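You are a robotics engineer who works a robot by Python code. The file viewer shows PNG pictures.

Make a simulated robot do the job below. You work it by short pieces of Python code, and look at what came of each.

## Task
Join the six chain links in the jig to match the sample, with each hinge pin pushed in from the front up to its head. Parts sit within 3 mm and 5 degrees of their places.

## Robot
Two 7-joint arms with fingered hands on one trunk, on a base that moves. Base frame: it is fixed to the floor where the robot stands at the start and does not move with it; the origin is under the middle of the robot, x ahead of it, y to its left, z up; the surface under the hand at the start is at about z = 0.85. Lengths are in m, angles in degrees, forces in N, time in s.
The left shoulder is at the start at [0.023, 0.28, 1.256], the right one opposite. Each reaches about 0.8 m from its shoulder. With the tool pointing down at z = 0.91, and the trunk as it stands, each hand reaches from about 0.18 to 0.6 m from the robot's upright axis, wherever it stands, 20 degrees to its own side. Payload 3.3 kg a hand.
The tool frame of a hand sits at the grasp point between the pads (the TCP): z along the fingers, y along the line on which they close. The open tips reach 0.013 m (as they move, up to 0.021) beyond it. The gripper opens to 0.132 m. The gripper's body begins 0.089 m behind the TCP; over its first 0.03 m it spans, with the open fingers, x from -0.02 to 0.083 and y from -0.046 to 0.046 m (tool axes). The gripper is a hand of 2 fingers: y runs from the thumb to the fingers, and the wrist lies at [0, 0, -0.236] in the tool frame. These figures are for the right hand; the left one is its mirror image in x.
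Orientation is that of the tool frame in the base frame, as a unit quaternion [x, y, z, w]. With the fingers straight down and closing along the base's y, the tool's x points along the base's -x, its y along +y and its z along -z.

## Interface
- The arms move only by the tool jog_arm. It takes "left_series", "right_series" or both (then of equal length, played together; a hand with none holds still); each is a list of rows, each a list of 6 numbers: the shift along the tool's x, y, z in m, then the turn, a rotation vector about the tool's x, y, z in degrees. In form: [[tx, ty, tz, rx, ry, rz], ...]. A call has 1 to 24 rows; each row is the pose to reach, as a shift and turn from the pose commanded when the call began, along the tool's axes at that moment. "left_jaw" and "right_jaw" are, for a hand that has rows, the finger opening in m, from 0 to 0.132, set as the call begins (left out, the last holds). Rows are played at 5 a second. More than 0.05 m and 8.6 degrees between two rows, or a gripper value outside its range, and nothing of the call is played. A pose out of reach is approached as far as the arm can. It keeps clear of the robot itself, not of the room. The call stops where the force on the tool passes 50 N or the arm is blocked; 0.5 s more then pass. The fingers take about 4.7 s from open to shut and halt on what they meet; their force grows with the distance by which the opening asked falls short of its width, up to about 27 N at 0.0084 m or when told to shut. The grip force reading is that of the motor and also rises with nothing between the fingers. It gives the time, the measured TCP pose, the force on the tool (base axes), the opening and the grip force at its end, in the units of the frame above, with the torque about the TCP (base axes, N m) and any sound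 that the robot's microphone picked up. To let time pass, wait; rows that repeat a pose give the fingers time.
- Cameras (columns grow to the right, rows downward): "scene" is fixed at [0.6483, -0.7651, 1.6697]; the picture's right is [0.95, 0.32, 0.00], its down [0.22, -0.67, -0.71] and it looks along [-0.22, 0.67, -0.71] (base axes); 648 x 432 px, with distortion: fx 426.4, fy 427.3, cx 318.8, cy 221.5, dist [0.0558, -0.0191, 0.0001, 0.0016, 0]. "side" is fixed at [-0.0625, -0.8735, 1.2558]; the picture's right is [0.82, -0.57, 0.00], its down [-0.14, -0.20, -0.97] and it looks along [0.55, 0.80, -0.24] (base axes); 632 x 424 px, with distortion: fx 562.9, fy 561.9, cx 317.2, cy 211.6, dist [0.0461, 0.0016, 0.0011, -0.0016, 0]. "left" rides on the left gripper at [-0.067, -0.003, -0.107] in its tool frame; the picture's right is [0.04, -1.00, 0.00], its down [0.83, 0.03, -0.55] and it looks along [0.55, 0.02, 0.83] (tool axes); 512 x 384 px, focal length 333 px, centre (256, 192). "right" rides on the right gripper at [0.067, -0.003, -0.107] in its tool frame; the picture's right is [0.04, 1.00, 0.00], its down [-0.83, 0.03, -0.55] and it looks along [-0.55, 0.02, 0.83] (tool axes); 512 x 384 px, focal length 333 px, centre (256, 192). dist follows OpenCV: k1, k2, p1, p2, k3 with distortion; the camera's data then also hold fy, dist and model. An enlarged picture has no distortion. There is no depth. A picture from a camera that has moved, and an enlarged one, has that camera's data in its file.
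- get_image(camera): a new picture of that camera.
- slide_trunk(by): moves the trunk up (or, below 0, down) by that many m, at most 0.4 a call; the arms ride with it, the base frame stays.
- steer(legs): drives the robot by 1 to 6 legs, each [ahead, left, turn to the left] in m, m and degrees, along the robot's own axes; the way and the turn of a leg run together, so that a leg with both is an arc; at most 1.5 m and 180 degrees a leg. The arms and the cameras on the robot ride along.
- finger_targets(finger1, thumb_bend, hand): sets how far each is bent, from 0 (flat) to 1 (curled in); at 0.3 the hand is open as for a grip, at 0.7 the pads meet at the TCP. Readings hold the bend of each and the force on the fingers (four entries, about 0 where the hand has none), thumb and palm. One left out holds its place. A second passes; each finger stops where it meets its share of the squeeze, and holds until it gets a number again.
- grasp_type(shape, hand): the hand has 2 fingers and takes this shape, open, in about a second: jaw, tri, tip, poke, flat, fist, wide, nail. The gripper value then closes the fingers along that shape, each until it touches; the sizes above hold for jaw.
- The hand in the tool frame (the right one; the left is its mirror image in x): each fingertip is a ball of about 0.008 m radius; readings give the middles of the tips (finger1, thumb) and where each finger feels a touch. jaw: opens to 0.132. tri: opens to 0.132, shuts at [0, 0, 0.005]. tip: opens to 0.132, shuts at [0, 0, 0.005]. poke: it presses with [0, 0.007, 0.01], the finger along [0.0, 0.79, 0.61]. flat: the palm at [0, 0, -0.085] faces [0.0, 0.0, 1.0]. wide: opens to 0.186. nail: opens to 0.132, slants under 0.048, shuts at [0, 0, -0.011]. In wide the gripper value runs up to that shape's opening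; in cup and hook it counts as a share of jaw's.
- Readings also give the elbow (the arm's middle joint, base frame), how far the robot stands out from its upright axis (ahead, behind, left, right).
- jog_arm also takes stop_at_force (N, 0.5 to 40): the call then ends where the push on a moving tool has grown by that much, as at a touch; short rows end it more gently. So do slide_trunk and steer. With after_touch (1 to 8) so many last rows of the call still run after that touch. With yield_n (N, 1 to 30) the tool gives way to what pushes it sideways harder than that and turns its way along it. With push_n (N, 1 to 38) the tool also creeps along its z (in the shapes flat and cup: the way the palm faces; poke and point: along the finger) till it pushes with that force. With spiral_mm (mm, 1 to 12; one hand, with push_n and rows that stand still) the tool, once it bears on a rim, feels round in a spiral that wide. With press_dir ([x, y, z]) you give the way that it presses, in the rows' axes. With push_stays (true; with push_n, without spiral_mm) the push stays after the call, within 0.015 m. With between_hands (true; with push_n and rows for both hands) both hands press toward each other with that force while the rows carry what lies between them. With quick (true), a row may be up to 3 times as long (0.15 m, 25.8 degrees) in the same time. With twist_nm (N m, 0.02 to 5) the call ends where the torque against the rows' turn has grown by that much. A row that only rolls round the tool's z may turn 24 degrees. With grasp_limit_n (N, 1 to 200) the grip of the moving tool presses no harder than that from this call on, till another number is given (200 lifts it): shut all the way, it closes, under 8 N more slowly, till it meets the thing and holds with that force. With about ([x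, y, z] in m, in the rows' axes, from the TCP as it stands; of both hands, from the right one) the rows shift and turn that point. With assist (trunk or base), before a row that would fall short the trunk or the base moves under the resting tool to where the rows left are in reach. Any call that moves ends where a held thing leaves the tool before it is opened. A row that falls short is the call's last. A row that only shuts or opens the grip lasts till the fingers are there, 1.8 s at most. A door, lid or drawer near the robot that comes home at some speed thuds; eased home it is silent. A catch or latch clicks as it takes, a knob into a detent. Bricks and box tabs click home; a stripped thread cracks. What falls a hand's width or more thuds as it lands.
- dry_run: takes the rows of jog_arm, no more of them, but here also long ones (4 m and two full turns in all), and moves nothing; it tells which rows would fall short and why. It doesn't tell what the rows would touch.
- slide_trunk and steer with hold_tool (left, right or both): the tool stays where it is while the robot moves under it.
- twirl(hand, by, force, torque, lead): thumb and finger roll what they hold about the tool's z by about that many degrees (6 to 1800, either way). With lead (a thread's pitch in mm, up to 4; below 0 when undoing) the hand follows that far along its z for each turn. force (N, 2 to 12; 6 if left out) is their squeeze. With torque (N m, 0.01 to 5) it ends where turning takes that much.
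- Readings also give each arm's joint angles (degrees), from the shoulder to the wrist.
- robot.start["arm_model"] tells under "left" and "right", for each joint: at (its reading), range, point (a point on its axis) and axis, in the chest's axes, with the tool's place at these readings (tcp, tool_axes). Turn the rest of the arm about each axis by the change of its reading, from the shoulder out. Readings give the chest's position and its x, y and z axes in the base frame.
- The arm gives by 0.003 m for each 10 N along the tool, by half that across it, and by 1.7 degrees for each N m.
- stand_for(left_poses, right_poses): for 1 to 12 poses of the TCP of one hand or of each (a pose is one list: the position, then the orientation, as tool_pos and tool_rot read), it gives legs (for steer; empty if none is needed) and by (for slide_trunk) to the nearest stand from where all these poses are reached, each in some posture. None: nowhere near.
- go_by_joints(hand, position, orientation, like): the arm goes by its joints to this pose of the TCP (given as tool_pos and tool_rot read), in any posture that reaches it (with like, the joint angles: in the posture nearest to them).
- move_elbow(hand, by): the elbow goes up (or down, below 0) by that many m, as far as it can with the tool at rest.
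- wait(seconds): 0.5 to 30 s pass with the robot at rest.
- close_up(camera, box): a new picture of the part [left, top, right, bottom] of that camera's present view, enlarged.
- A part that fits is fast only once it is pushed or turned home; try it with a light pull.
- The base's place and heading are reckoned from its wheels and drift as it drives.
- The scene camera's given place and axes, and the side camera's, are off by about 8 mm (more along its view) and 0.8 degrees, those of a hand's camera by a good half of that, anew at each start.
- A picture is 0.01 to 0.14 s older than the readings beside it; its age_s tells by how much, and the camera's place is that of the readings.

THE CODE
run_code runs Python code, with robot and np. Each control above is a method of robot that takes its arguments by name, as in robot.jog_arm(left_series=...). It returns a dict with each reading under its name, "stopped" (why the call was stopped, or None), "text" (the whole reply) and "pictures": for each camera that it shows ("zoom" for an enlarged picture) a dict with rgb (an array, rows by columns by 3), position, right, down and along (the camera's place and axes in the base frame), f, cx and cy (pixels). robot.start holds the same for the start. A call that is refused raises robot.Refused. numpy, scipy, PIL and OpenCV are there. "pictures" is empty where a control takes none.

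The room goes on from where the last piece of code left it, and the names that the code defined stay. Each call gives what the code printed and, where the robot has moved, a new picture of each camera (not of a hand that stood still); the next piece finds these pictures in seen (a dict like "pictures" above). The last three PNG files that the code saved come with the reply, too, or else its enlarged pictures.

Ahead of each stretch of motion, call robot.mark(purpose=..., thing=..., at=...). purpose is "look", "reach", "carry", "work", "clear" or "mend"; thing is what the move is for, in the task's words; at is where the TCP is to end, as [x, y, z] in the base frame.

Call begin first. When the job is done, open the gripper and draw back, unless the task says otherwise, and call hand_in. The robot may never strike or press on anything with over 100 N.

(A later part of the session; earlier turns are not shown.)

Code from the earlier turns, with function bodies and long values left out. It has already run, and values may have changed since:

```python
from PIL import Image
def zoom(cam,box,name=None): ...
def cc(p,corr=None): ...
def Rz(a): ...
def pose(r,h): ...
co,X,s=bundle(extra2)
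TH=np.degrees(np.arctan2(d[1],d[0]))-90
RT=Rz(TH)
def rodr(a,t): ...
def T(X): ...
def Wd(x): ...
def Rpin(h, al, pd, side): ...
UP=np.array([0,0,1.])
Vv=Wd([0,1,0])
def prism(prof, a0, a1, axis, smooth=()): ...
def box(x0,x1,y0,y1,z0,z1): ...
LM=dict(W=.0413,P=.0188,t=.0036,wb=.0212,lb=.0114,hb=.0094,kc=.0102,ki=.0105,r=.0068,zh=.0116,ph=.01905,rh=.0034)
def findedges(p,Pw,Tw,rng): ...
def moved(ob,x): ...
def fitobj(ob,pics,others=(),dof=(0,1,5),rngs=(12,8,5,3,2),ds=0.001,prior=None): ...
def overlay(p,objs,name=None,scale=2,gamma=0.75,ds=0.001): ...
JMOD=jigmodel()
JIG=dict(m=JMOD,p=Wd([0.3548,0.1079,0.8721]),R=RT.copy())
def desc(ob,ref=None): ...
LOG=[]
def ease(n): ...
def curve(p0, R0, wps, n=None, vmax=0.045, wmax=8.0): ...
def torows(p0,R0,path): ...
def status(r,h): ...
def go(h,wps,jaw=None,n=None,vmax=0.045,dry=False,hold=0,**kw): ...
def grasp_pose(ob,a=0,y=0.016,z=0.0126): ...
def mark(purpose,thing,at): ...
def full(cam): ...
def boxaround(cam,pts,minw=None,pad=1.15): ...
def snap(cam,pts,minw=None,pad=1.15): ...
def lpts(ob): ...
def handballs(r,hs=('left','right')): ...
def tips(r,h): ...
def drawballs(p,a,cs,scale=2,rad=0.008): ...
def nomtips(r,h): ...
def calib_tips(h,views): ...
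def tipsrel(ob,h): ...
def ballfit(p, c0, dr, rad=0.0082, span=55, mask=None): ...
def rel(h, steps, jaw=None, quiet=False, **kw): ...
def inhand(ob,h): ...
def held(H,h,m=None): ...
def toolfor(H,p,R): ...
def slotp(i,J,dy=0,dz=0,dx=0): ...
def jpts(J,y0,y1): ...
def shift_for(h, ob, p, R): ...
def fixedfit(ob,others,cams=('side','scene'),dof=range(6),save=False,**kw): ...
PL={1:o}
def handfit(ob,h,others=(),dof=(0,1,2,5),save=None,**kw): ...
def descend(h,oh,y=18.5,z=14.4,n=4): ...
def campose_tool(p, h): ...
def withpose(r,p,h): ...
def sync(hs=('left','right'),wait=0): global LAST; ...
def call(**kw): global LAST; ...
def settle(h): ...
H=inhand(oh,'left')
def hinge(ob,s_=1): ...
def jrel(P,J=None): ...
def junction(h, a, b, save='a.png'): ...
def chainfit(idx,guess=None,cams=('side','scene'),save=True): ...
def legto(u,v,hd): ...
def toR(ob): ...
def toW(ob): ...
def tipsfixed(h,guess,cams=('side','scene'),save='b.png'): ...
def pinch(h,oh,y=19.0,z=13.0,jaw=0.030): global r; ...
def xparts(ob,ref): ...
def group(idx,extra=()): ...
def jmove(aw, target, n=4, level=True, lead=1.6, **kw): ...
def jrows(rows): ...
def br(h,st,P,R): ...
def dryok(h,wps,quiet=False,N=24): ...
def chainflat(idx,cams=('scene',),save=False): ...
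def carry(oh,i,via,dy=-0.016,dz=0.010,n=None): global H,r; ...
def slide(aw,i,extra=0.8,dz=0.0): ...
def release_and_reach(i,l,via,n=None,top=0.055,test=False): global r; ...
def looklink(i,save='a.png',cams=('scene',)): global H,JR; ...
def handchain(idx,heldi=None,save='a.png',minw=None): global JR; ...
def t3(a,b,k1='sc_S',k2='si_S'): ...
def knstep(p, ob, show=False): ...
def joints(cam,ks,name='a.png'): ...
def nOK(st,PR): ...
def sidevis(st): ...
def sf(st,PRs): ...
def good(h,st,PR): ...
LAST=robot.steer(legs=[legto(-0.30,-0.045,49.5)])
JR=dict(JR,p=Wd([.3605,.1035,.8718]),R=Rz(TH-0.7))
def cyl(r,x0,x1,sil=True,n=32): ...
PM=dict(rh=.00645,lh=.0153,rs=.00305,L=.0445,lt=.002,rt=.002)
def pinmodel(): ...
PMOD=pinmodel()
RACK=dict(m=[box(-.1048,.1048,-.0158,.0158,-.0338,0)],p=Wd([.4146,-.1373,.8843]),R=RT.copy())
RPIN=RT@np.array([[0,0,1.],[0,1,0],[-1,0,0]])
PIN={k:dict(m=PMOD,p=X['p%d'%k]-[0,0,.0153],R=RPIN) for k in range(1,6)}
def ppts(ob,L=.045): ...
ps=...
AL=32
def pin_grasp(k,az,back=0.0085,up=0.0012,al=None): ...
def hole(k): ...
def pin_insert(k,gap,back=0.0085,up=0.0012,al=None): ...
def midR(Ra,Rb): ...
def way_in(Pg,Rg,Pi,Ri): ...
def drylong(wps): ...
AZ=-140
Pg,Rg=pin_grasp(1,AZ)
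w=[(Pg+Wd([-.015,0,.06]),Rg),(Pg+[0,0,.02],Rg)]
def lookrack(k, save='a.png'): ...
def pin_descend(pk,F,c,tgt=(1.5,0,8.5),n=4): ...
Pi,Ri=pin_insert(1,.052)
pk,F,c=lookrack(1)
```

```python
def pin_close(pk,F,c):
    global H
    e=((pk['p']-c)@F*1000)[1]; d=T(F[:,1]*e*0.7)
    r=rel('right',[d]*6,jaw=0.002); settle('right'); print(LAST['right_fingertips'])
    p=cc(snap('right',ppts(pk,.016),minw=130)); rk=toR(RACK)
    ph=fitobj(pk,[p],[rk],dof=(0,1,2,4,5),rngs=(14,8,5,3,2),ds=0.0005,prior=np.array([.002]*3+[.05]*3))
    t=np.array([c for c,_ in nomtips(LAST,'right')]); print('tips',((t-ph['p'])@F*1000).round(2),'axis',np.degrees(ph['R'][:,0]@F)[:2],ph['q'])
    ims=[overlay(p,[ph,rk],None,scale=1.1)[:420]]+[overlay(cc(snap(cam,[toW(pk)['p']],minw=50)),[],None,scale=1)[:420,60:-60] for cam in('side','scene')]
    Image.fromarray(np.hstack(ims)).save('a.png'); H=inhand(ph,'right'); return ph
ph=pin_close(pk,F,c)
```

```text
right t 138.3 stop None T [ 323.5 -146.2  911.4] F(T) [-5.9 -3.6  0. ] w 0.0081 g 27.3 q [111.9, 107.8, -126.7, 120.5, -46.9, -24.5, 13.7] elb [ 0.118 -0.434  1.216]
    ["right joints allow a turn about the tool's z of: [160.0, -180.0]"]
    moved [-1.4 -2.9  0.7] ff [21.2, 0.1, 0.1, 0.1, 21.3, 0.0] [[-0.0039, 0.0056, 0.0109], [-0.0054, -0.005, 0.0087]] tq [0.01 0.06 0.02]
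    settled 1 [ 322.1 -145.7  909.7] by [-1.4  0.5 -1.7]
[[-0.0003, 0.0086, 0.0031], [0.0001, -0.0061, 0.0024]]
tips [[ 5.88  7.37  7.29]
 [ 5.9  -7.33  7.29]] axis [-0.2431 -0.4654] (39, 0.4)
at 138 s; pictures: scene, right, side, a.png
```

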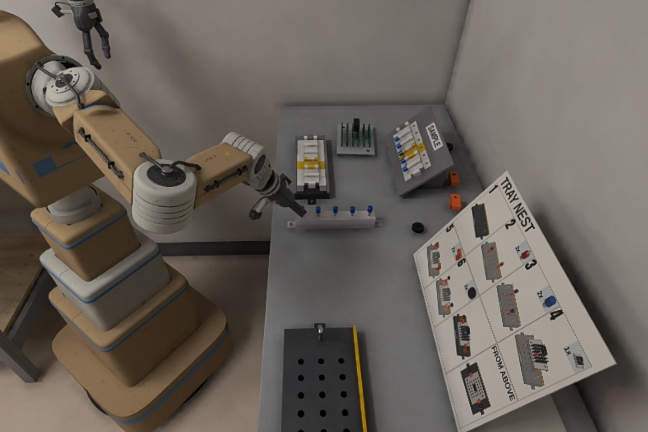

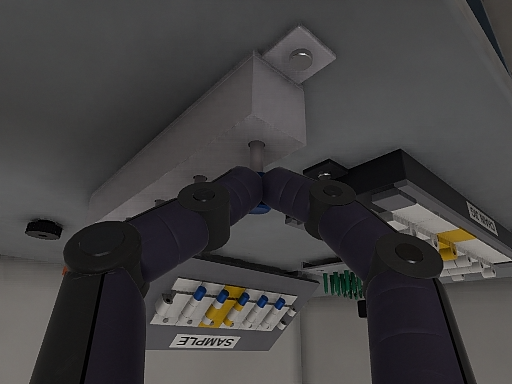

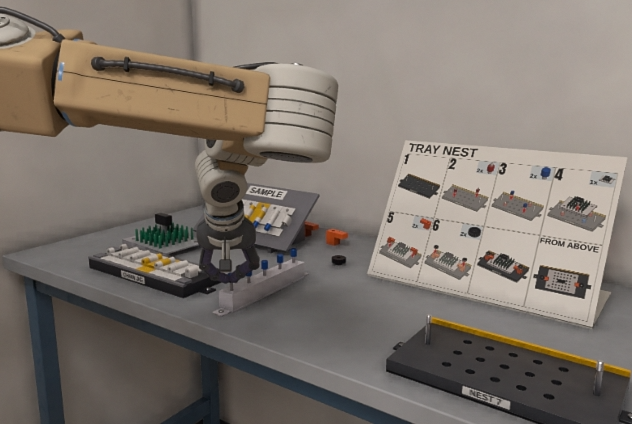

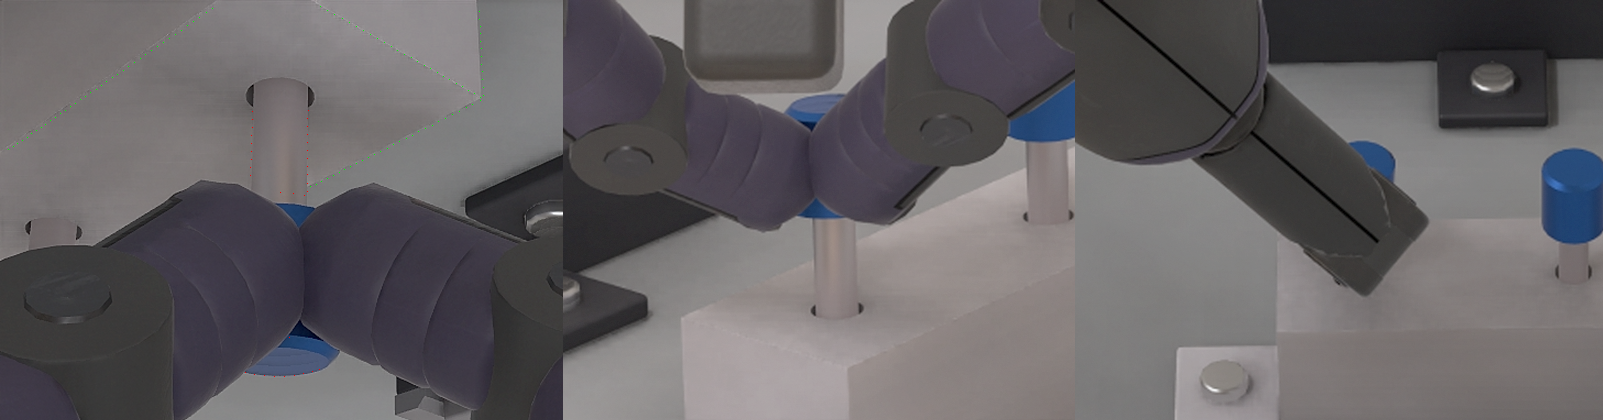

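```python
print([(l['t'],l['right_fingertips'][0][2],l['right_fingertips'][1][2],l['right_gripper_force']) for l in LOG[-14:]])
mark('mend','hinge pin',pose(LAST,'right')[0])
d=T(F@[-0.6,0,-0.7])
r=rel('right',[d*0,d*0,d,d,d],jaw=0.019); settle('right')
PIN[1]=fitobj(PIN[1],[cc(snap(c_,ppts(PIN[1],.016),minw=50)) for c_ in('side','scene')],[RACK],dof=(0,1,2,4,5),rngs=(12,8,6,4,3,2),ds=0.0005,prior=np.array([.0005,.002,.002]+[.05]*3)); print(T(PIN[1]['p'])*1000,np.degrees(T(PIN[1]['R'][:,0])[:2]))
pk,F,c=lookrack(1)
```

```text
[(110.0, 0.0053, 0.0037, 0.2), (110.8, 0.0053, 0.0037, 0.0), (111.9, 0.0053, 0.0037, 0.2), (113.4, 0.0035, 0.0036, 25.6), (118.9, 0.0035, 0.0036, 24.8), (120.4, 0.0035, 0.0036, 25.3), (121.5, 0.0035, 0.0036, 25.5), (123.2, 0.0035, 0.0036, 24.0), (124.3, 0.0035, 0.0036, 24.0), (126.2, 0.0048, 0.0056, 0.1), (128.7, 0.0047, 0.0036, 0.0), (134.9, 0.0051, 0.0048, 0.2), (135.9, 0.0051, 0.0048, 0.1), (138.3, 0.0031, 0.0024, 27.3)]
right t 141.5 stop None T [ 325.8 -144.2  911.4] F(T) [-0.5 -0.2 -0.3] w 0.0189 g 0.0 q [111.7, 107.5, -126.4, 120.2, -46.9, -24.3, 13.9] elb [ 0.12  -0.43   1.214]
    ["right joints allow a turn about the tool's z of: [160.0, -180.0]"]
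    moved [3.8 1.5 1.7] ff [0.0, 0.1, 0.1, 0.0, 0.0, 0.1] None tq [0.   0.01 0.01]
    settled 1 [ 323.9 -143.3  911.4] by [-1.9  0.9 -0. ]
[ 325.9154 -136.0441  897.9769] [-3.3687 -3.2209]
rack T(mm) [ 417.46 -141.3   885.26] rpy [ 0.    0.   -0.55] (467, 0.25) expected T(mm) [ 417.3  -142.41  884.  ] rpy [ 0.   0.  -0.7] None
tips (side,close,up) [[  3.83  18.06   8.37]
 [  3.82 -18.24   8.34]]
at 142 s; pictures: scene, right, side, a.png
```

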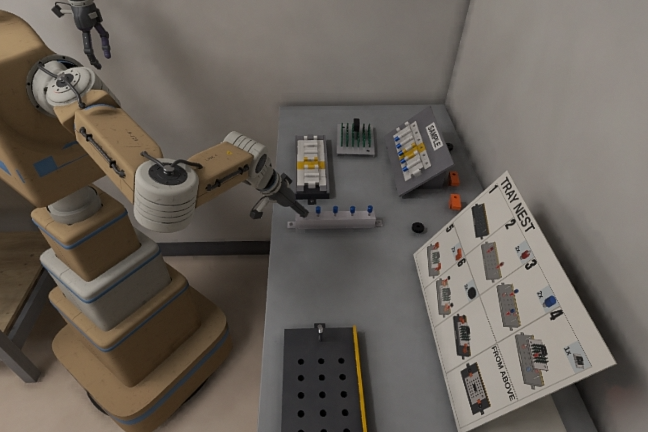

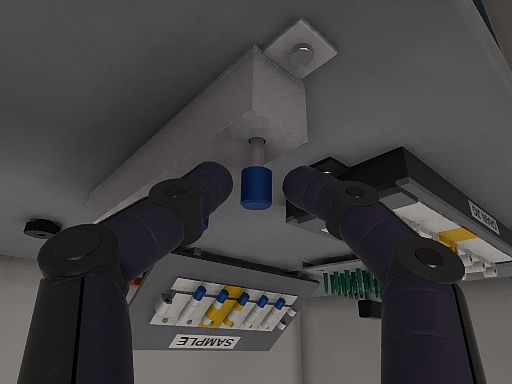

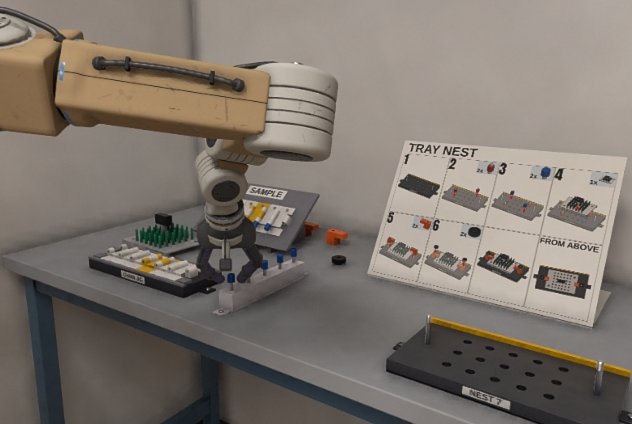

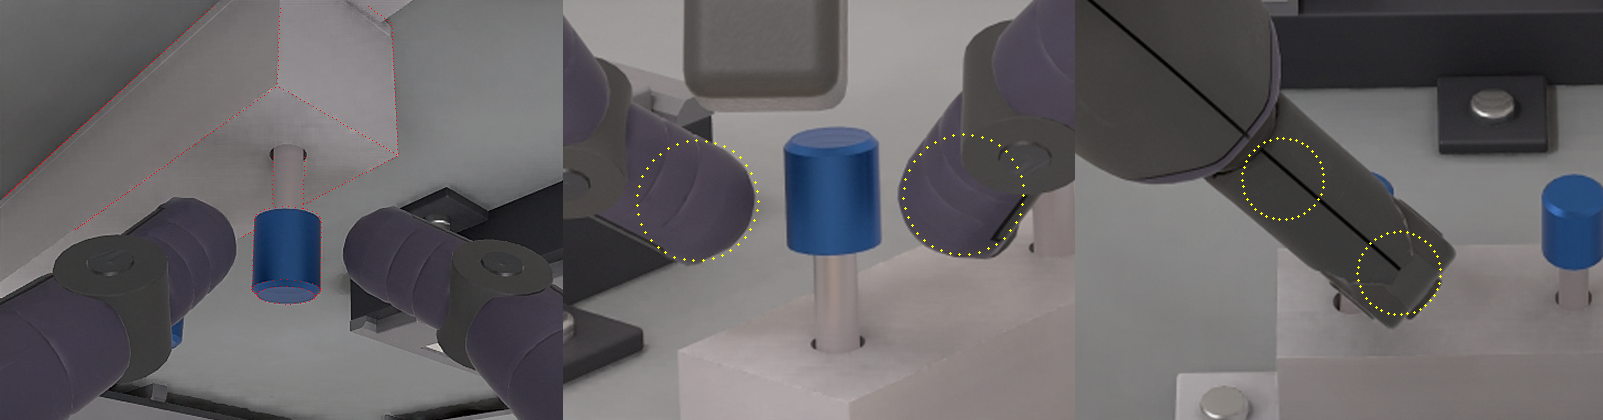

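```python
ax=pk['R'][:,0]; R0=pose(LAST,'right')[1]; print('alpha now',np.degrees(np.arccos(ax@R0[:,2])))
rv=T(R0[:,1])*3.5; d=T(F@[-3.9-0.26,0,0.2])
r=rel('right',[np.r_[d*k,rv*k] for k in(0.5,1)]); settle('right')
pk,F,c=lookrack(1); print('alpha',np.degrees(np.arccos(pk['R'][:,0]@pose(LAST,'right')[1][:,2])))
```

```text
alpha now 36.612189240634414
right t 142.4 stop None T [ 328.8 -142.6  911.4] F(T) [ 0.7 -0.9 -0.6] w 0.0189 g 0.1 q [111.8, 103.0, -125.3, 117.8, -51.3, -22.1, 18.2] elb [ 0.135 -0.42   1.223]
    ["right joints allow a turn about the tool's z of: [150.0, -190.0]"]
    moved [4.8 0.7 0. ] ff [0.0, 0.0, 0.1, 0.0, 0.0, 0.1] None tq [ 0.01 -0.    0.  ]
    settled 1 [ 326.3 -141.8  909.5] by [-2.5  0.8 -1.9]
rack T(mm) [ 416.2  -142.57  884.07] rpy [ 0.    0.   -0.48] (482, 0.26) expected T(mm) [ 417.3  -142.41  884.  ] rpy [ 0.   0.  -0.7] None
tips (side,close,up) [[ -0.56  17.96   7.51]
 [ -0.54 -18.34   7.53]]
alpha 33.28025791195591
at 142 s; pictures: scene, right, side, a.png
```

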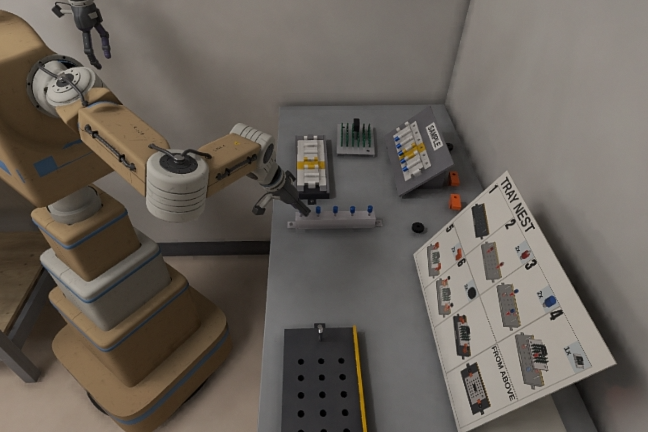

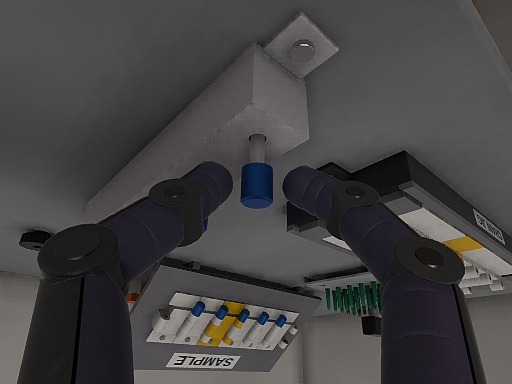

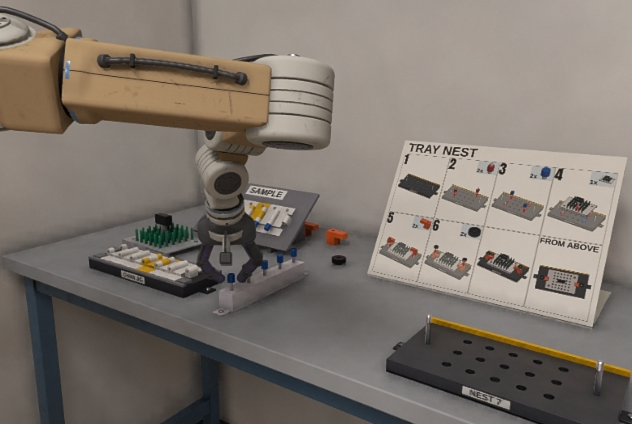

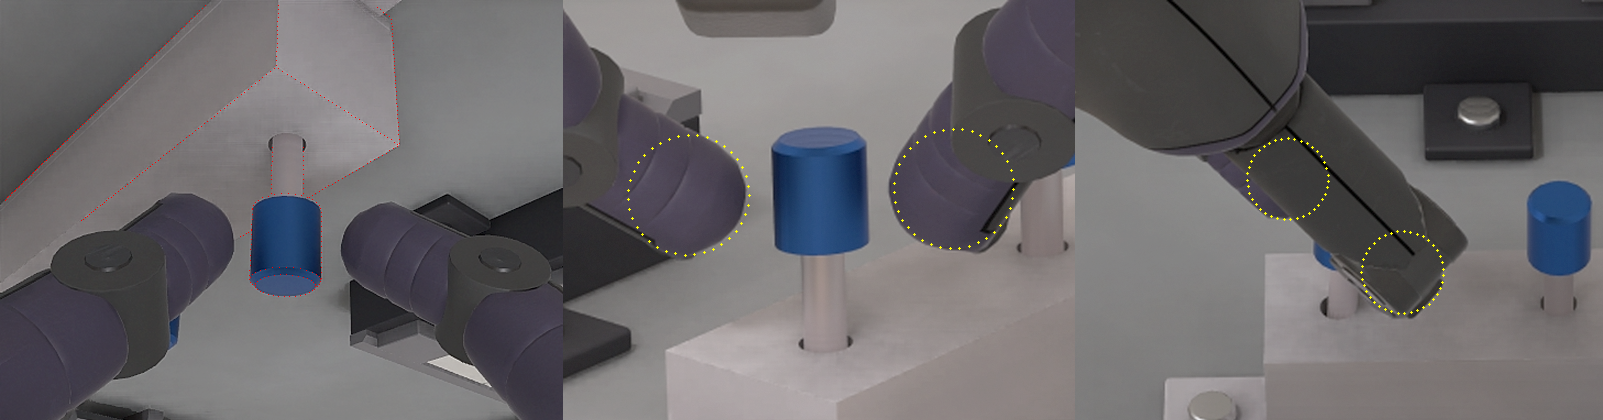

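```python
def touchinfo():
    t=np.array(LAST['right_fingertips']); 
    try:
        c=np.array(LAST['right_touch'],float); d=(c-t).mean(0)*1000; a=np.radians(AL)
        print('tips',t.tolist(),'touch-ball (x,z)',d[[0,2]].round(1),'side',round(d[0]*np.cos(a)-d[2]*np.sin(a),2))
    except Exception as e: print(t,LAST.get('right_touch'))
r=rel('right',[[0,0,0]]*5,jaw=0.006); settle('right'); touchinfo()
pk,F,c=lookrack(1)
```

```text
right t 144.1 stop None T [ 328.7 -143.1  910.4] F(T) [ 1.1 -1.  -0.4] w 0.0104 g 14.4 q [111.7, 103.0, -125.3, 117.7, -51.3, -22.0, 18.1] elb [ 0.135 -0.42   1.223]
    ["right joints allow a turn about the tool's z of: [150.0, -190.0]"]
    moved [ 2.4 -1.3  0.9] ff [12.6, 0.0, 0.0, 0.0, 12.0, 0.0] [[-0.0014, 0.0068, 0.0048], [-0.0011, -0.0059, 0.0046]] tq [-0.05  0.03 -0.05]
    settled 1 [ 327.3 -141.6  910.1] by [-1.4  1.5 -0.3]
tips [[0.0, 0.0121, 0.0038], [0.0, -0.0116, 0.0046]] touch-ball (x,z) [-1.2  0.5] side -1.33
rack T(mm) [ 416.41 -142.18  885.02] rpy [ 0.    0.   -0.55] (358, 0.43) expected T(mm) [ 417.3  -142.41  884.  ] rpy [ 0.   0.  -0.7] None
tips (side,close,up) [[ -0.95  10.99   7.24]
 [ -0.97 -12.71   7.21]]
at 144 s; pictures: scene, right, side, a.png
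```

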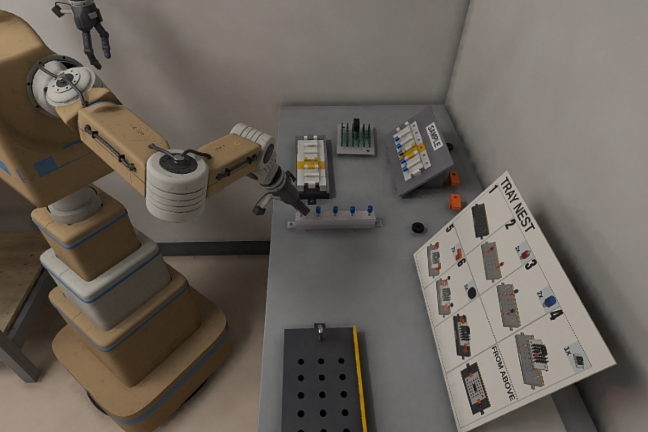

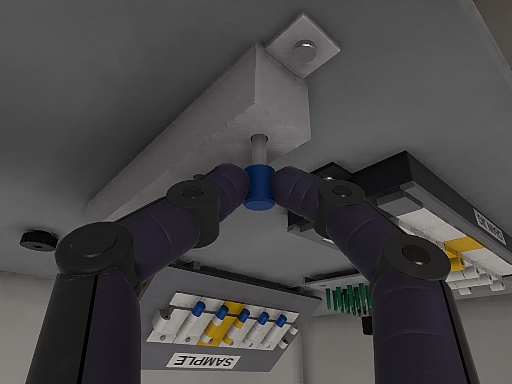

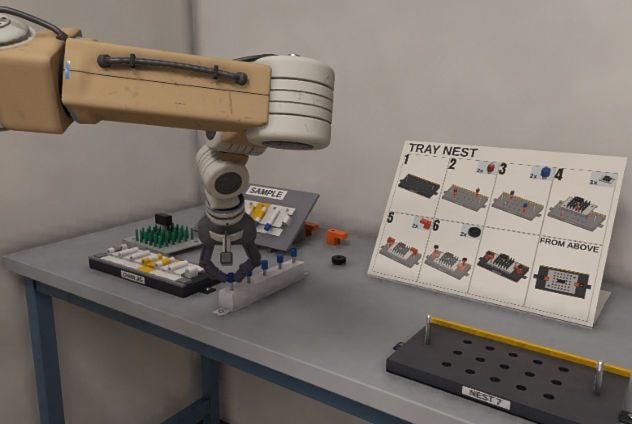

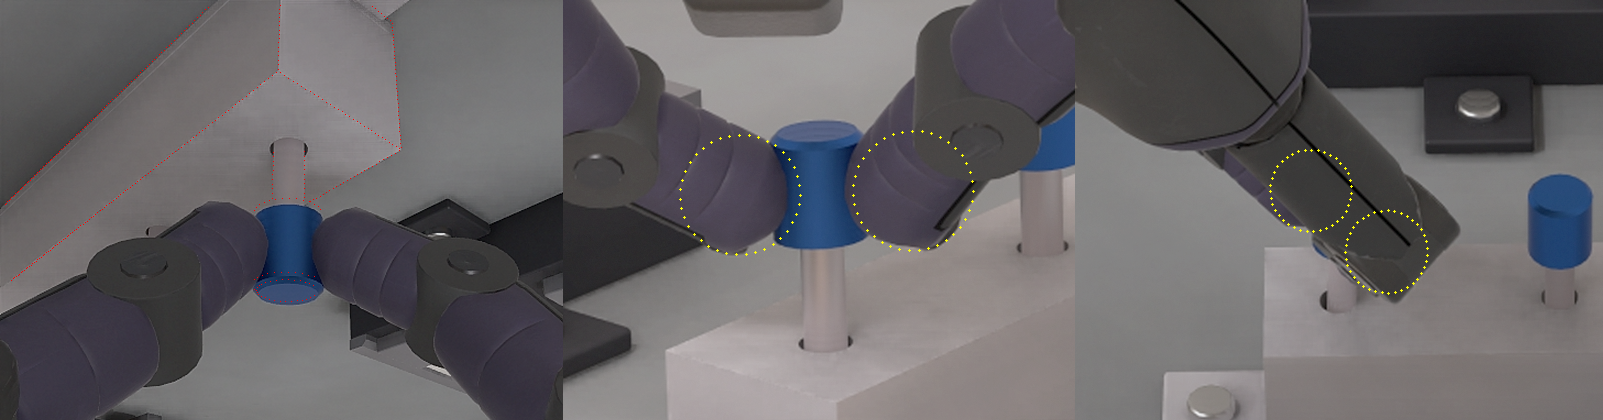

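```python
def pinpic(box=(196,110,326,230)):
    p=dict(zoom('right',list(box))); p['cam']='right'; p['caps']=handballs(LAST); return p
pa=pinpic()
mark('carry','hinge pin',pin_insert(1,0)[0])
r=rel('right',[[0.2*k,0.2*k,18*k] for k in(0.25,0.6,1)],stop_at_force=6); settle('right'); touchinfo()
pb=pinpic()
g=dict(PIN[1],p=PIN[1]['p']+[0,0,.0185]); ps=[cc(snap(c_,ppts(g,.033),minw=50)) for c_ in('side','scene')]
g=fitobj(g,ps,[RACK],dof=(0,1,2,4,5),rngs=(12,8,6,4,3,2),ds=0.0005); print(T(g['p'])*1000,np.degrees(T(g['R'][:,0])[:2]),g['q'])
Image.fromarray(np.hstack([overlay(p,[],None,scale=1.3,gamma=.6) for p in(pa,pb)])).save('a.png')
Image.fromarray(np.hstack([overlay(p,[g,RACK],None,scale=1.2)[:500] for p in ps])).save('b.png')
def blue(p):
    a=p['rgb'].astype(float); m=(a[...,2]>1.9*a[...,0]+6); ys,xs=np.nonzero(m); return np.round([np.percentile(ys,.3),np.percentile(ys,99.7),xs.mean()],1)
print(blue(pa),blue(pb),pa['f']/130)
```

```text
right t 145.2 stop None T [ 327.7 -142.5  928.2] F(T) [ 0.3  0.5 -0.1] w 0.0103 g 14.7 q [112.3, 103.9, -120.5, 119.4, -57.0, -21.0, 20.3] elb [ 0.133 -0.42   1.224]
    ["right joints allow a turn about the tool's z of: [150.0, -190.0]"]
    moved [ 0.5 -0.9 18.1] ff [12.6, 0.0, 0.0, 0.0, 12.1, 0.0] [[-0.0011, 0.0078, 0.0051], [-0.0008, -0.0059, 0.0048]] tq [ 0.01 -0.04 -0.01]
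    settled 1 [ 325.6 -141.1  927.9] by [-2.1  1.4 -0.3]
tips [[0.0, 0.0121, 0.0038], [0.0, -0.0116, 0.0046]] touch-ball (x,z) [-1.   0.8] side -1.2
[ 325.7353 -135.8712  916.7473] [-2.7512 -3.4479] (241, 0.3)
[175.  320.  251.1] [175.  320.  215.8] 8.19923076923077
at 145 s; pictures: scene, right, side, a.png, b.png
```

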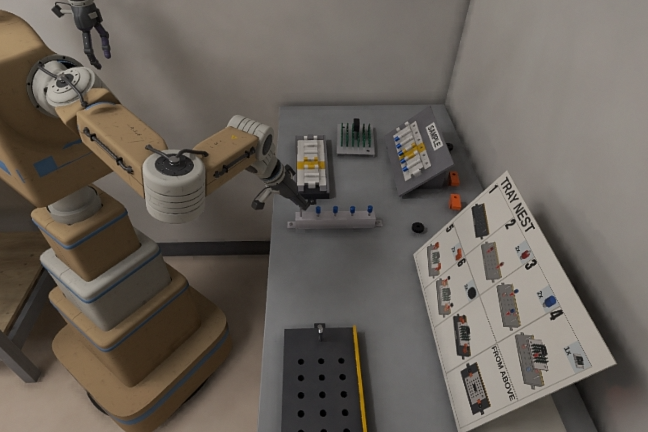

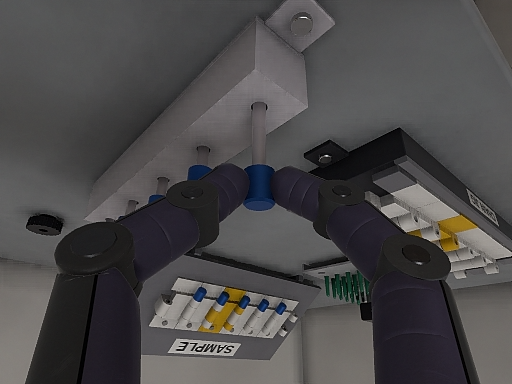

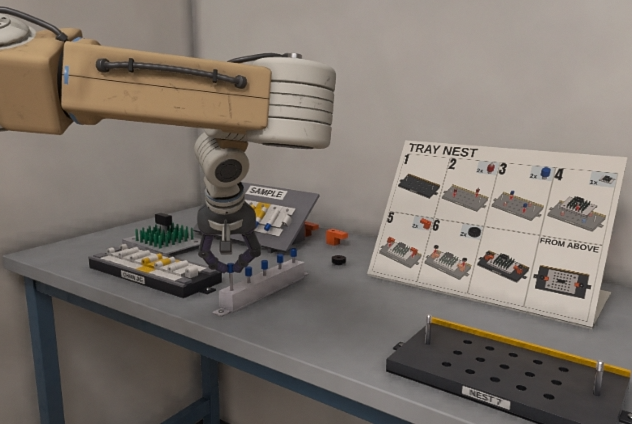

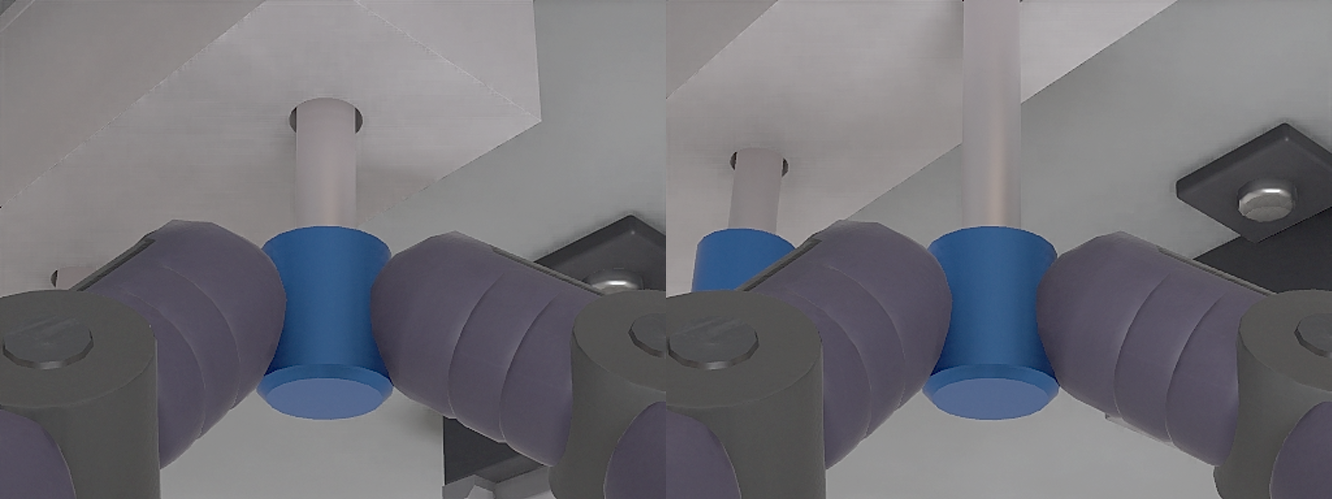

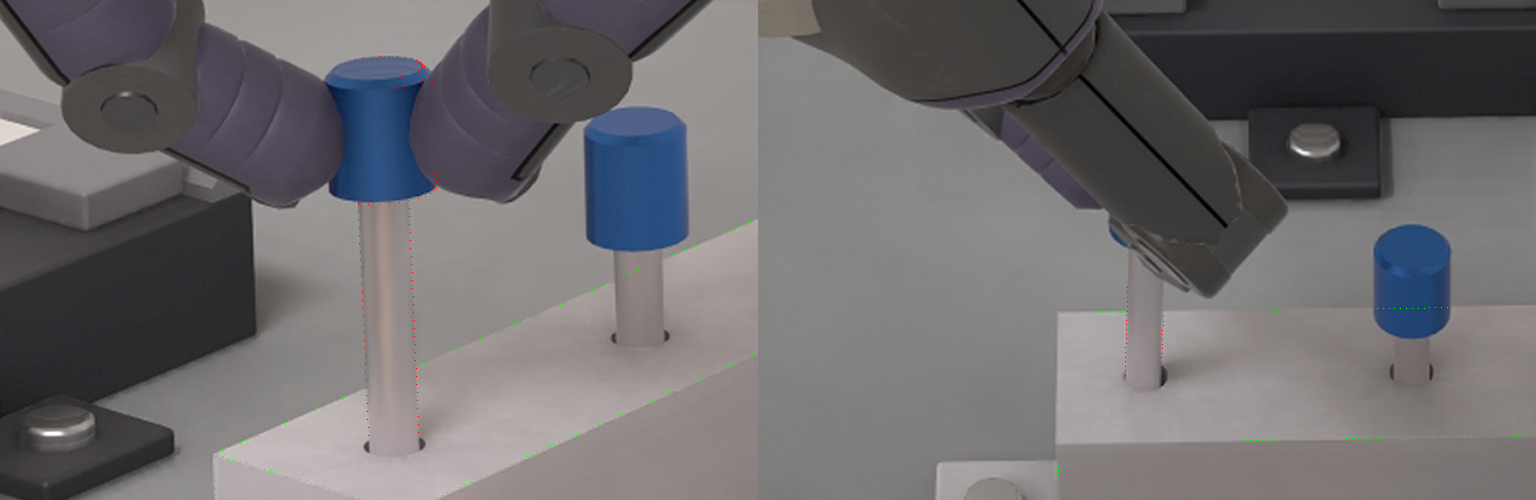

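```python
JR=dict(JR,p=Wd([.3590,.1035,.8722]),R=Rz(TH-0.55))
def pin_target(H,k,gap):
    # tool pose that puts the held pin on hinge k's axis, head underside 'gap' before the face, closing axis level
    a=H[1][:,0]; y=np.array([0,1.,0]); y=y-(y@a)*a; y/=np.linalg.norm(y); Ft=np.c_[a,y,np.cross(a,y)]
    u_=toR(PL[k+1])['R'][:,0]; yw=Rpin('right',30,u_,UP)[:,1]; Fw=np.c_[u_,yw,np.cross(u_,yw)]
    R=Fw@Ft.T; h=toR(dict(p=hole(k),R=RT))['p']
    return h-u_*gap-R@H[0],R
H=inhand(toR(g),'right'); print(H[0]*1000,H[1][:,0],np.degrees(np.arccos(H[1][2,0])))
Pi,Ri=pin_target(H,1,.052); p0,R0=pose(LAST,'right')
w=way_in(p0-[0,0,.018],R0,Pi,Ri)
assert dryok('right',w+[pin_target(H,1,-.012)])
del PIN[1]
r=go('right',w); settle('right'); touchinfo()
g=toW(held(H,'right',PMOD))
ps=[cc(snap(c_,np.r_[ppts(g),[hole(1)]],minw=55,pad=1.3)) for c_ in('side','scene')]
Image.fromarray(np.vstack([overlay(p,[],None,scale=2)[100:700,:1264] for p in ps])).save('b.png')
```

```text
[ 3.2947 -0.3947 10.7448] [ 0.5436 -0.0149  0.8392] 32.94642249702717
30 every row is in reach
right t 152.4 stop None T [278.3 181.  888.4] F(T) [-0.4 -0.5 -0.1] w 0.0103 g 14.7 q [84.9, -11.1, -144.2, 56.9, -77.6, -23.1, -46.4] elb [0.055 0.053 1.205]
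    ["right joints allow a turn about the tool's z of: [230.0, -120.0]"]
    err mm [ 2.3 -0.3  1.7] deg [ 0.17 -0.05 -0.04]
    settled 1 [278.9 180.5 887. ] by [ 0.6 -0.5 -1.4]
tips [[0.0, 0.0121, 0.0038], [0.0, -0.0116, 0.0046]] touch-ball (x,z) [-0.8  0.7] side -1.01
at 152 s; pictures: scene, right, side, b.png
```

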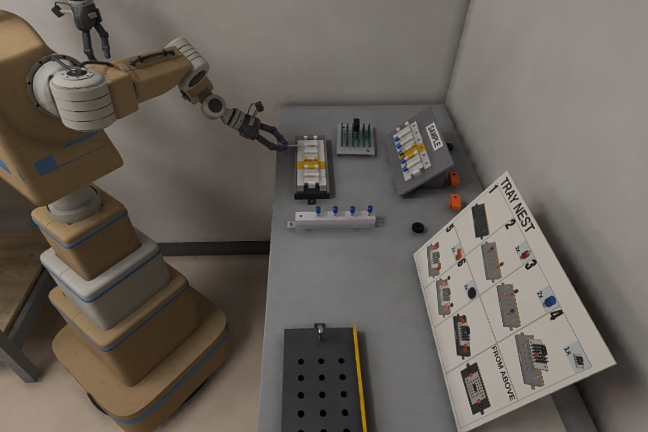

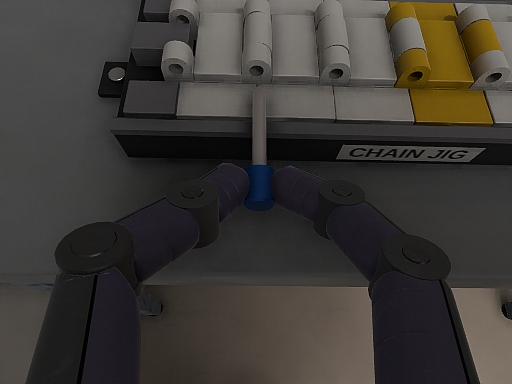

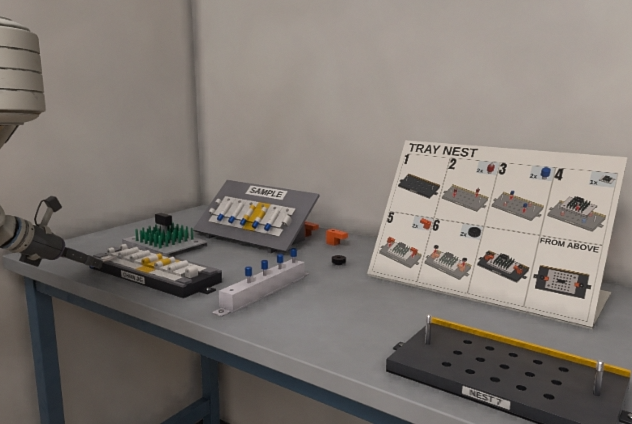

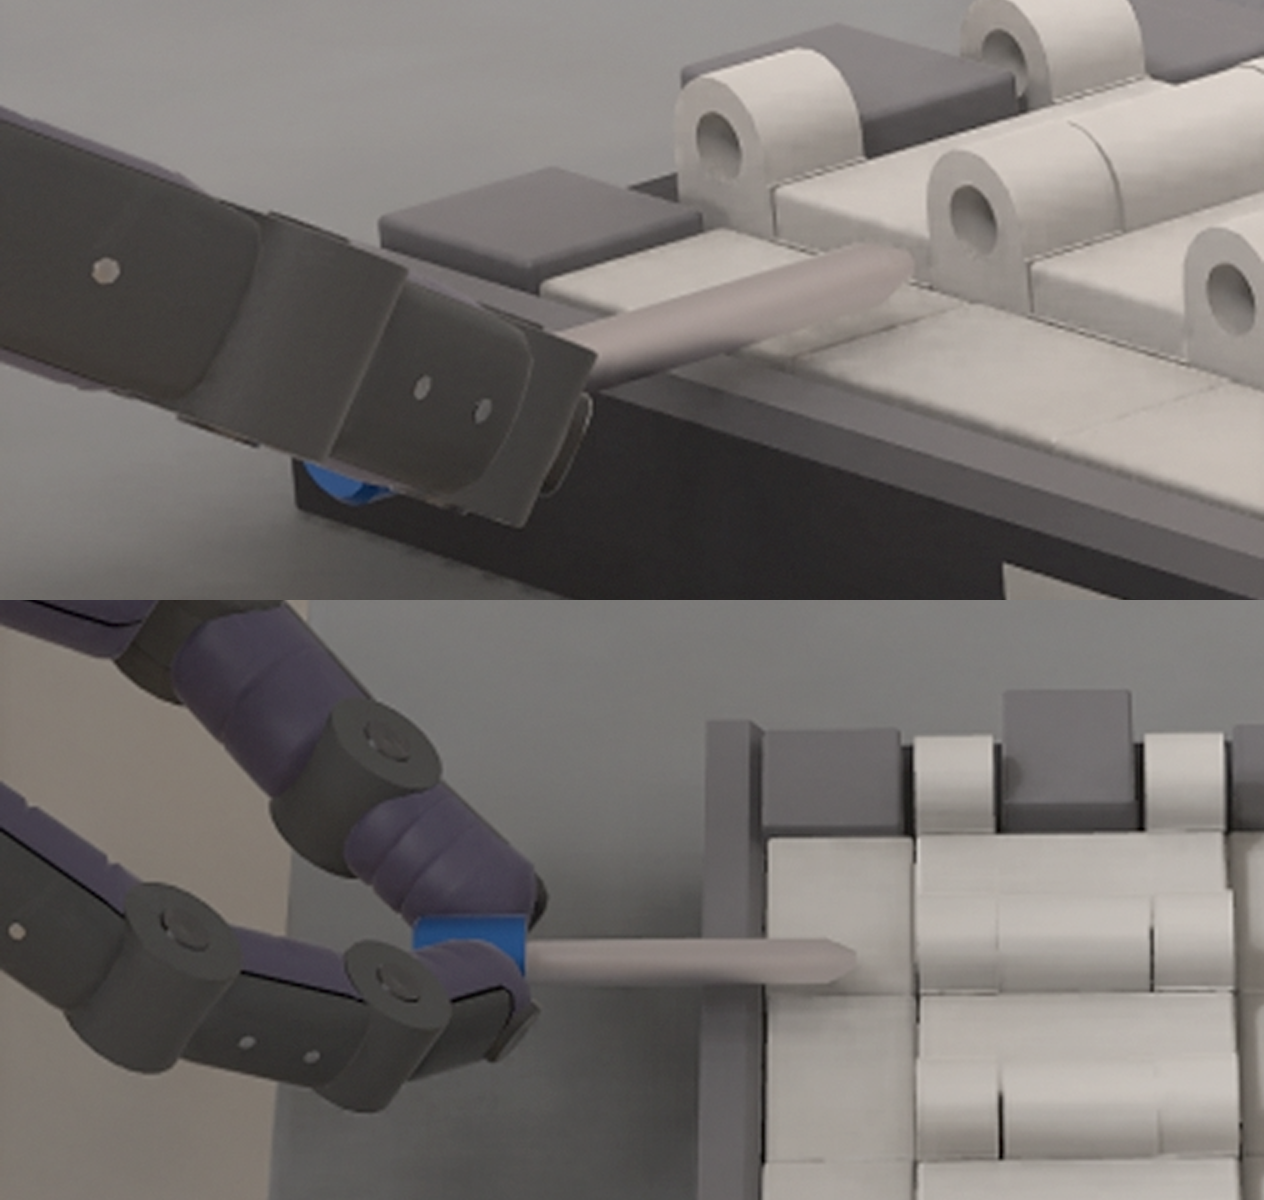

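```python
PM.update(L=.044,lt=.004,rt=.0012); PMOD=pinmodel()
for k in PIN: PIN[k]['m']=PMOD
DONE={}
def tight(r):
    p,R=pose(r,'right'); out=[]
    for t in r['right_fingertips']:
        t=np.array(t); sg=np.sign(t[1]); d=t+[0,sg*.014,-.011]; m=np.array([0,sg*.042,-.035]); b=np.array([0,sg*.025,-.09])
        for a,b_,rad in((t,d,.0092),(d,m,.014),(m,b,.016)):
            for s_ in np.linspace(0,1,8): out.append((p+R@(a+(b_-a)*s_),rad))
    return out
def lookpin(k,save='a.png',refit=False):
    global JR,H
    gr=held(H,'right',PMOD); hk=toR(dict(p=hole(k),R=RT))['p']; caps=tight(LAST)
    pw=cc(snap('right',[hk+Wd([a,b,0]) for a in(-.03,.03) for b in(-.06,.06)],pad=1.0)); pz=cc(snap('right',np.r_[ppts(gr),[hk]],minw=130,pad=1.05))
    pw['caps']=pz['caps']=caps
    J=dict(JR,m=group(list(PL),list(DONE.values())))
    J=fitobj(J,[pw],[gr],dof=(0,1,2,5),rngs=(10,6,4),ds=0.0015); J6=fitobj(J,[pw,pz],[gr],dof=range(6),rngs=(3,2,2),ds=0.001); JR=dict(J,m=JMOD)
    dR=RT@J6['R'].T; tw=lambda P:JIG['p']+dR@(P-J6['p'])
    q=dict(pz,position=tw(pz['position']),right=dR@pz['right'],down=dR@pz['down'],along=dR@pz['along'],caps=[(tw(c),r_) for c,r_ in caps])
    g=dict(gr,p=tw(gr['p']),R=dR@gr['R'])
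    ps=[q]+[dict(cc(snap(c_,np.r_[ppts(g),[hole(k)]],minw=55,pad=1.3)),caps=q['caps']) for c_ in('side','scene')]
    oth=[JIG]+list(PL.values())+list(DONE.values())
    g=fitobj(g,ps,oth,dof=(0,1,2,4,5),rngs=(8,5,3,2),ds=0.0005)
    H=inhand(dict(g,p=J6['p']+dR.T@(g['p']-JIG['p']),R=dR.T@g['R']),'right')
    Lk=PL[k+1]; hd=Lk['R'].T@(g['p']-hole(k))*1000; ax=Lk['R'].T@g['R'][:,0]; tip=hd+ax*PM['L']*1000
    P,R=pose(LAST,'right'); balls=np.array([jrel(tw(P+R@np.array(t))) for t in LAST['right_fingertips']])
    print('jig',desc(J6)); print('head',hd.round(2),'tip',tip.round(2),'yaw,pitch',np.degrees(ax[1:]).round(2),g['q'],'ball z',balls[:,2].round(1),'alpha',np.degrees(np.arccos(H[1][2,0])).round(1),'inhand',(H[0]*1000).round(1))
    if save: Image.fromarray(np.hstack([overlay(ps[0],[g],None,scale=1.1)[:420]]+[overlay(p,[g]+oth,None,scale=1,ds=.002)[:420] for p in ps[1:]])).save(save)
    return g,hd,ax
g,hd,ax=lookpin(1)
```

```text
jig T(mm) [362.6  102.94 871.42] rpy [ 0.63  0.51 -0.2 ] (2991, 0.61)
head [-52.04  -1.05  -1.44] tip [-8.04 -1.25 -1.6 ] yaw,pitch [-0.27 -0.2 ] (616, 0.25) ball z [12.  11.5] alpha 32.3 inhand [ 2.6  1.  11.6]
at 152 s; pictures: a.png
```

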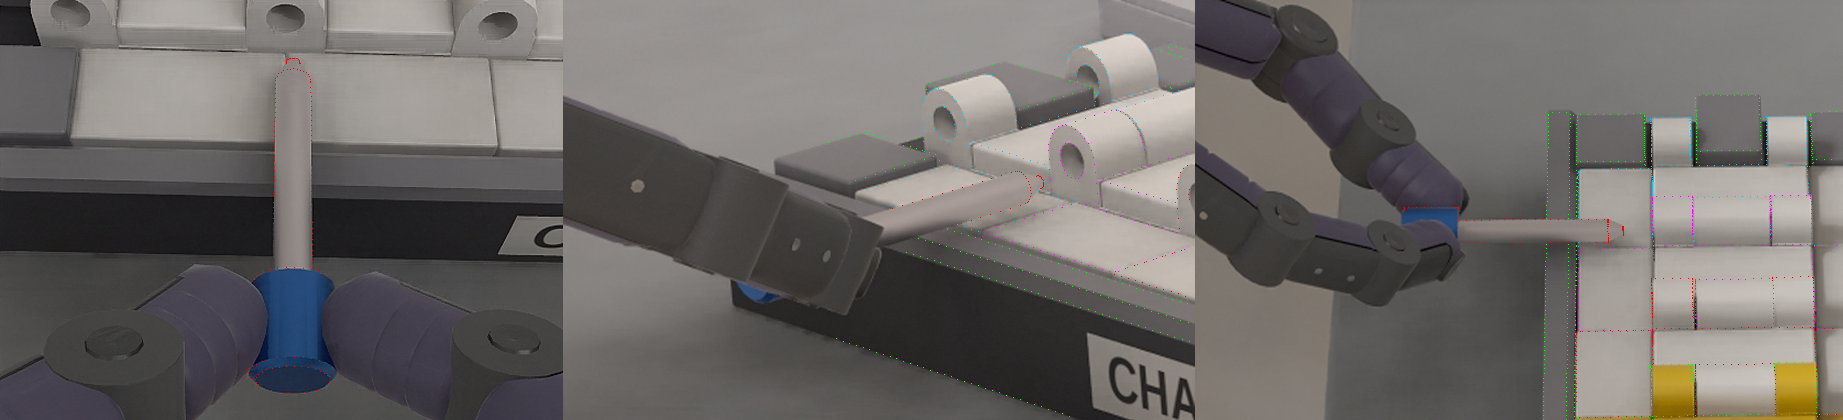

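```python
def pin_feed(k,hd,ax,xs,F=6,corr=True):
    Lk=toR(PL[k+1])['R']; e=-(hd+ax*30) if corr else np.zeros(3)
    rows=[T(Lk@[x,e[1],e[2]]) for x in xs]
    r=rel('right',rows,stop_at_force=F); settle('right'); touchinfo(); return r
mark('work','hinge pin',pin_target(H,1,0)[0])
r=pin_feed(1,hd,ax,[2,6,10,14,19,24,28])
g,hd,ax=lookpin(1)
```

```text
right t 154.3 stop None T [308.  181.7 889.4] F(T) [ 0.3  1.1 -0.4] w 0.0103 g 14.8 q [82.3, -4.1, -133.2, 51.8, -76.9, -33.6, -58.5] elb [0.083 0.036 1.195]
    ["right joints allow a turn about the tool's z of: [360.0, -120.0]"]
    moved [29.1  1.2  2.4] ff [12.4, 0.0, 0.0, 0.1, 11.9, 0.0] [[-0.0007, 0.0074, 0.0049], [-0.0004, -0.0062, 0.0055]] tq [ 0.02  0.   -0.02]
    settled 1 [307.8 180.7 889.4] by [-0.1 -1.  -0. ]
tips [[0.0, 0.0121, 0.0038], [0.0, -0.0116, 0.0046]] touch-ball (x,z) [-0.6  1. ] side -1.0
jig T(mm) [361.83 102.5  872.84] rpy [ 0.3  -0.18 -0.44] (2407, 0.5)
head [-22.43  -0.5    0.54] tip [21.57 -0.33  0.18] yaw,pitch [ 0.22 -0.46] (385, 0.25) ball z [14.3 13.7] alpha 32.6 inhand [ 2.5  0.9 11.7]
at 154 s; pictures: scene, right, side, a.png
```

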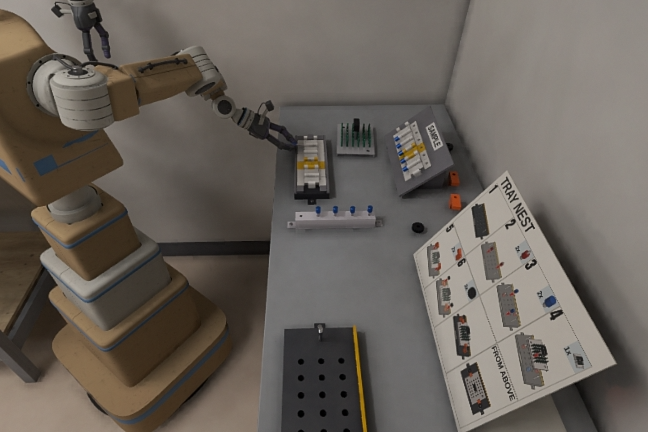

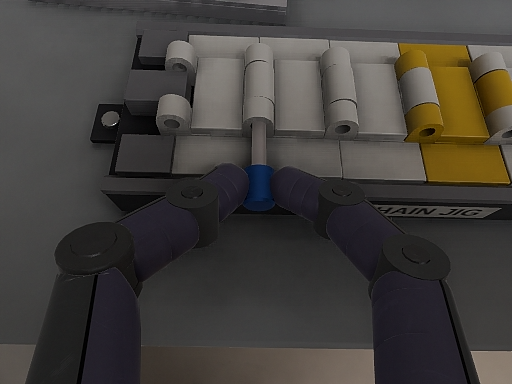

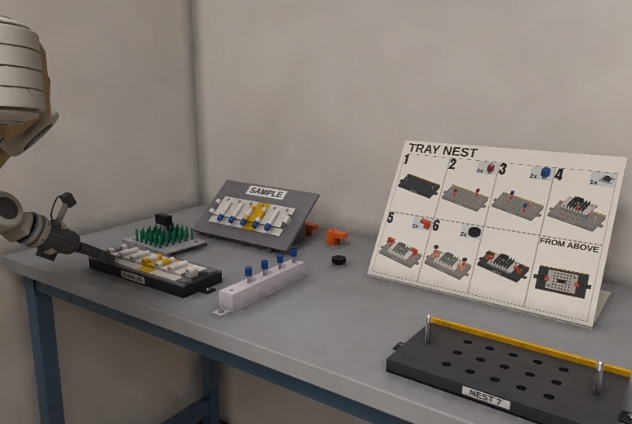

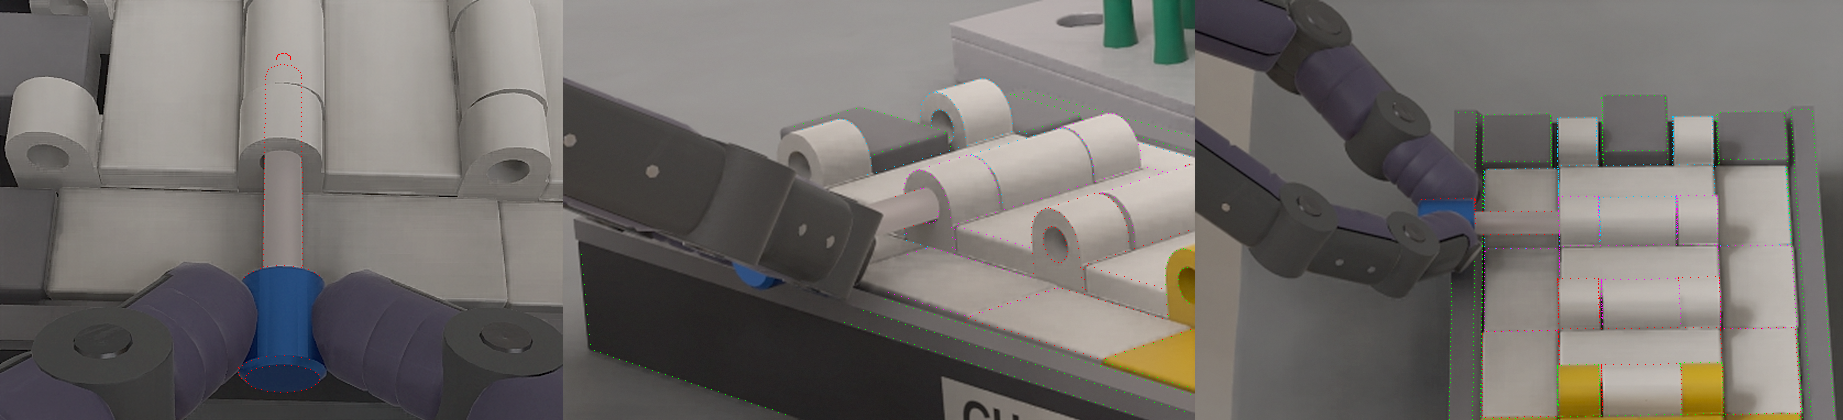

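```python
r=pin_feed(1,hd,ax,[4,8,12,15,18,20,22,23.5,25,26.5],F=12)
g,hd,ax=lookpin(1)
```

```text
right t 156.5 stop None T [331.2 182.9 888.8] F(T) [-5.5 -0.6  0.4] w 0.0104 g 15.0 q [80.6, -0.4, -127.3, 47.3, -73.3, -38.4, -68.1] elb [0.096 0.027 1.185]
    ["right joints allow a turn about the tool's z of: [360.0, -110.0]"]
    moved [23.4  2.2 -0.6] ff [14.3, 0.0, 0.0, 0.0, 16.4, 0.1] [[-0.001, 0.0064, 0.0047], [-0.0015, -0.0081, 0.007]] tq [0.03 0.02 0.07]
    settled 1 [331.7 181.7 889.6] by [ 0.5 -1.2  0.8]
tips [[0.0, 0.0121, 0.0038], [0.0, -0.0116, 0.0046]] touch-ball (x,z) [-1.2  1.6] side -1.93
jig T(mm) [362.17 102.22 873.65] rpy [ 0.34  0.07 -0.55] (2143, 0.49)
head [ 0.55  0.49 -0.21] tip [44.5  -1.02 -1.51] yaw,pitch [-1.96 -1.69] (162, 0.22) ball z [13.4 12.9] alpha 31.3 inhand [ 2.4  1.3 11.4]
at 157 s; pictures: scene, right, side, a.png
```

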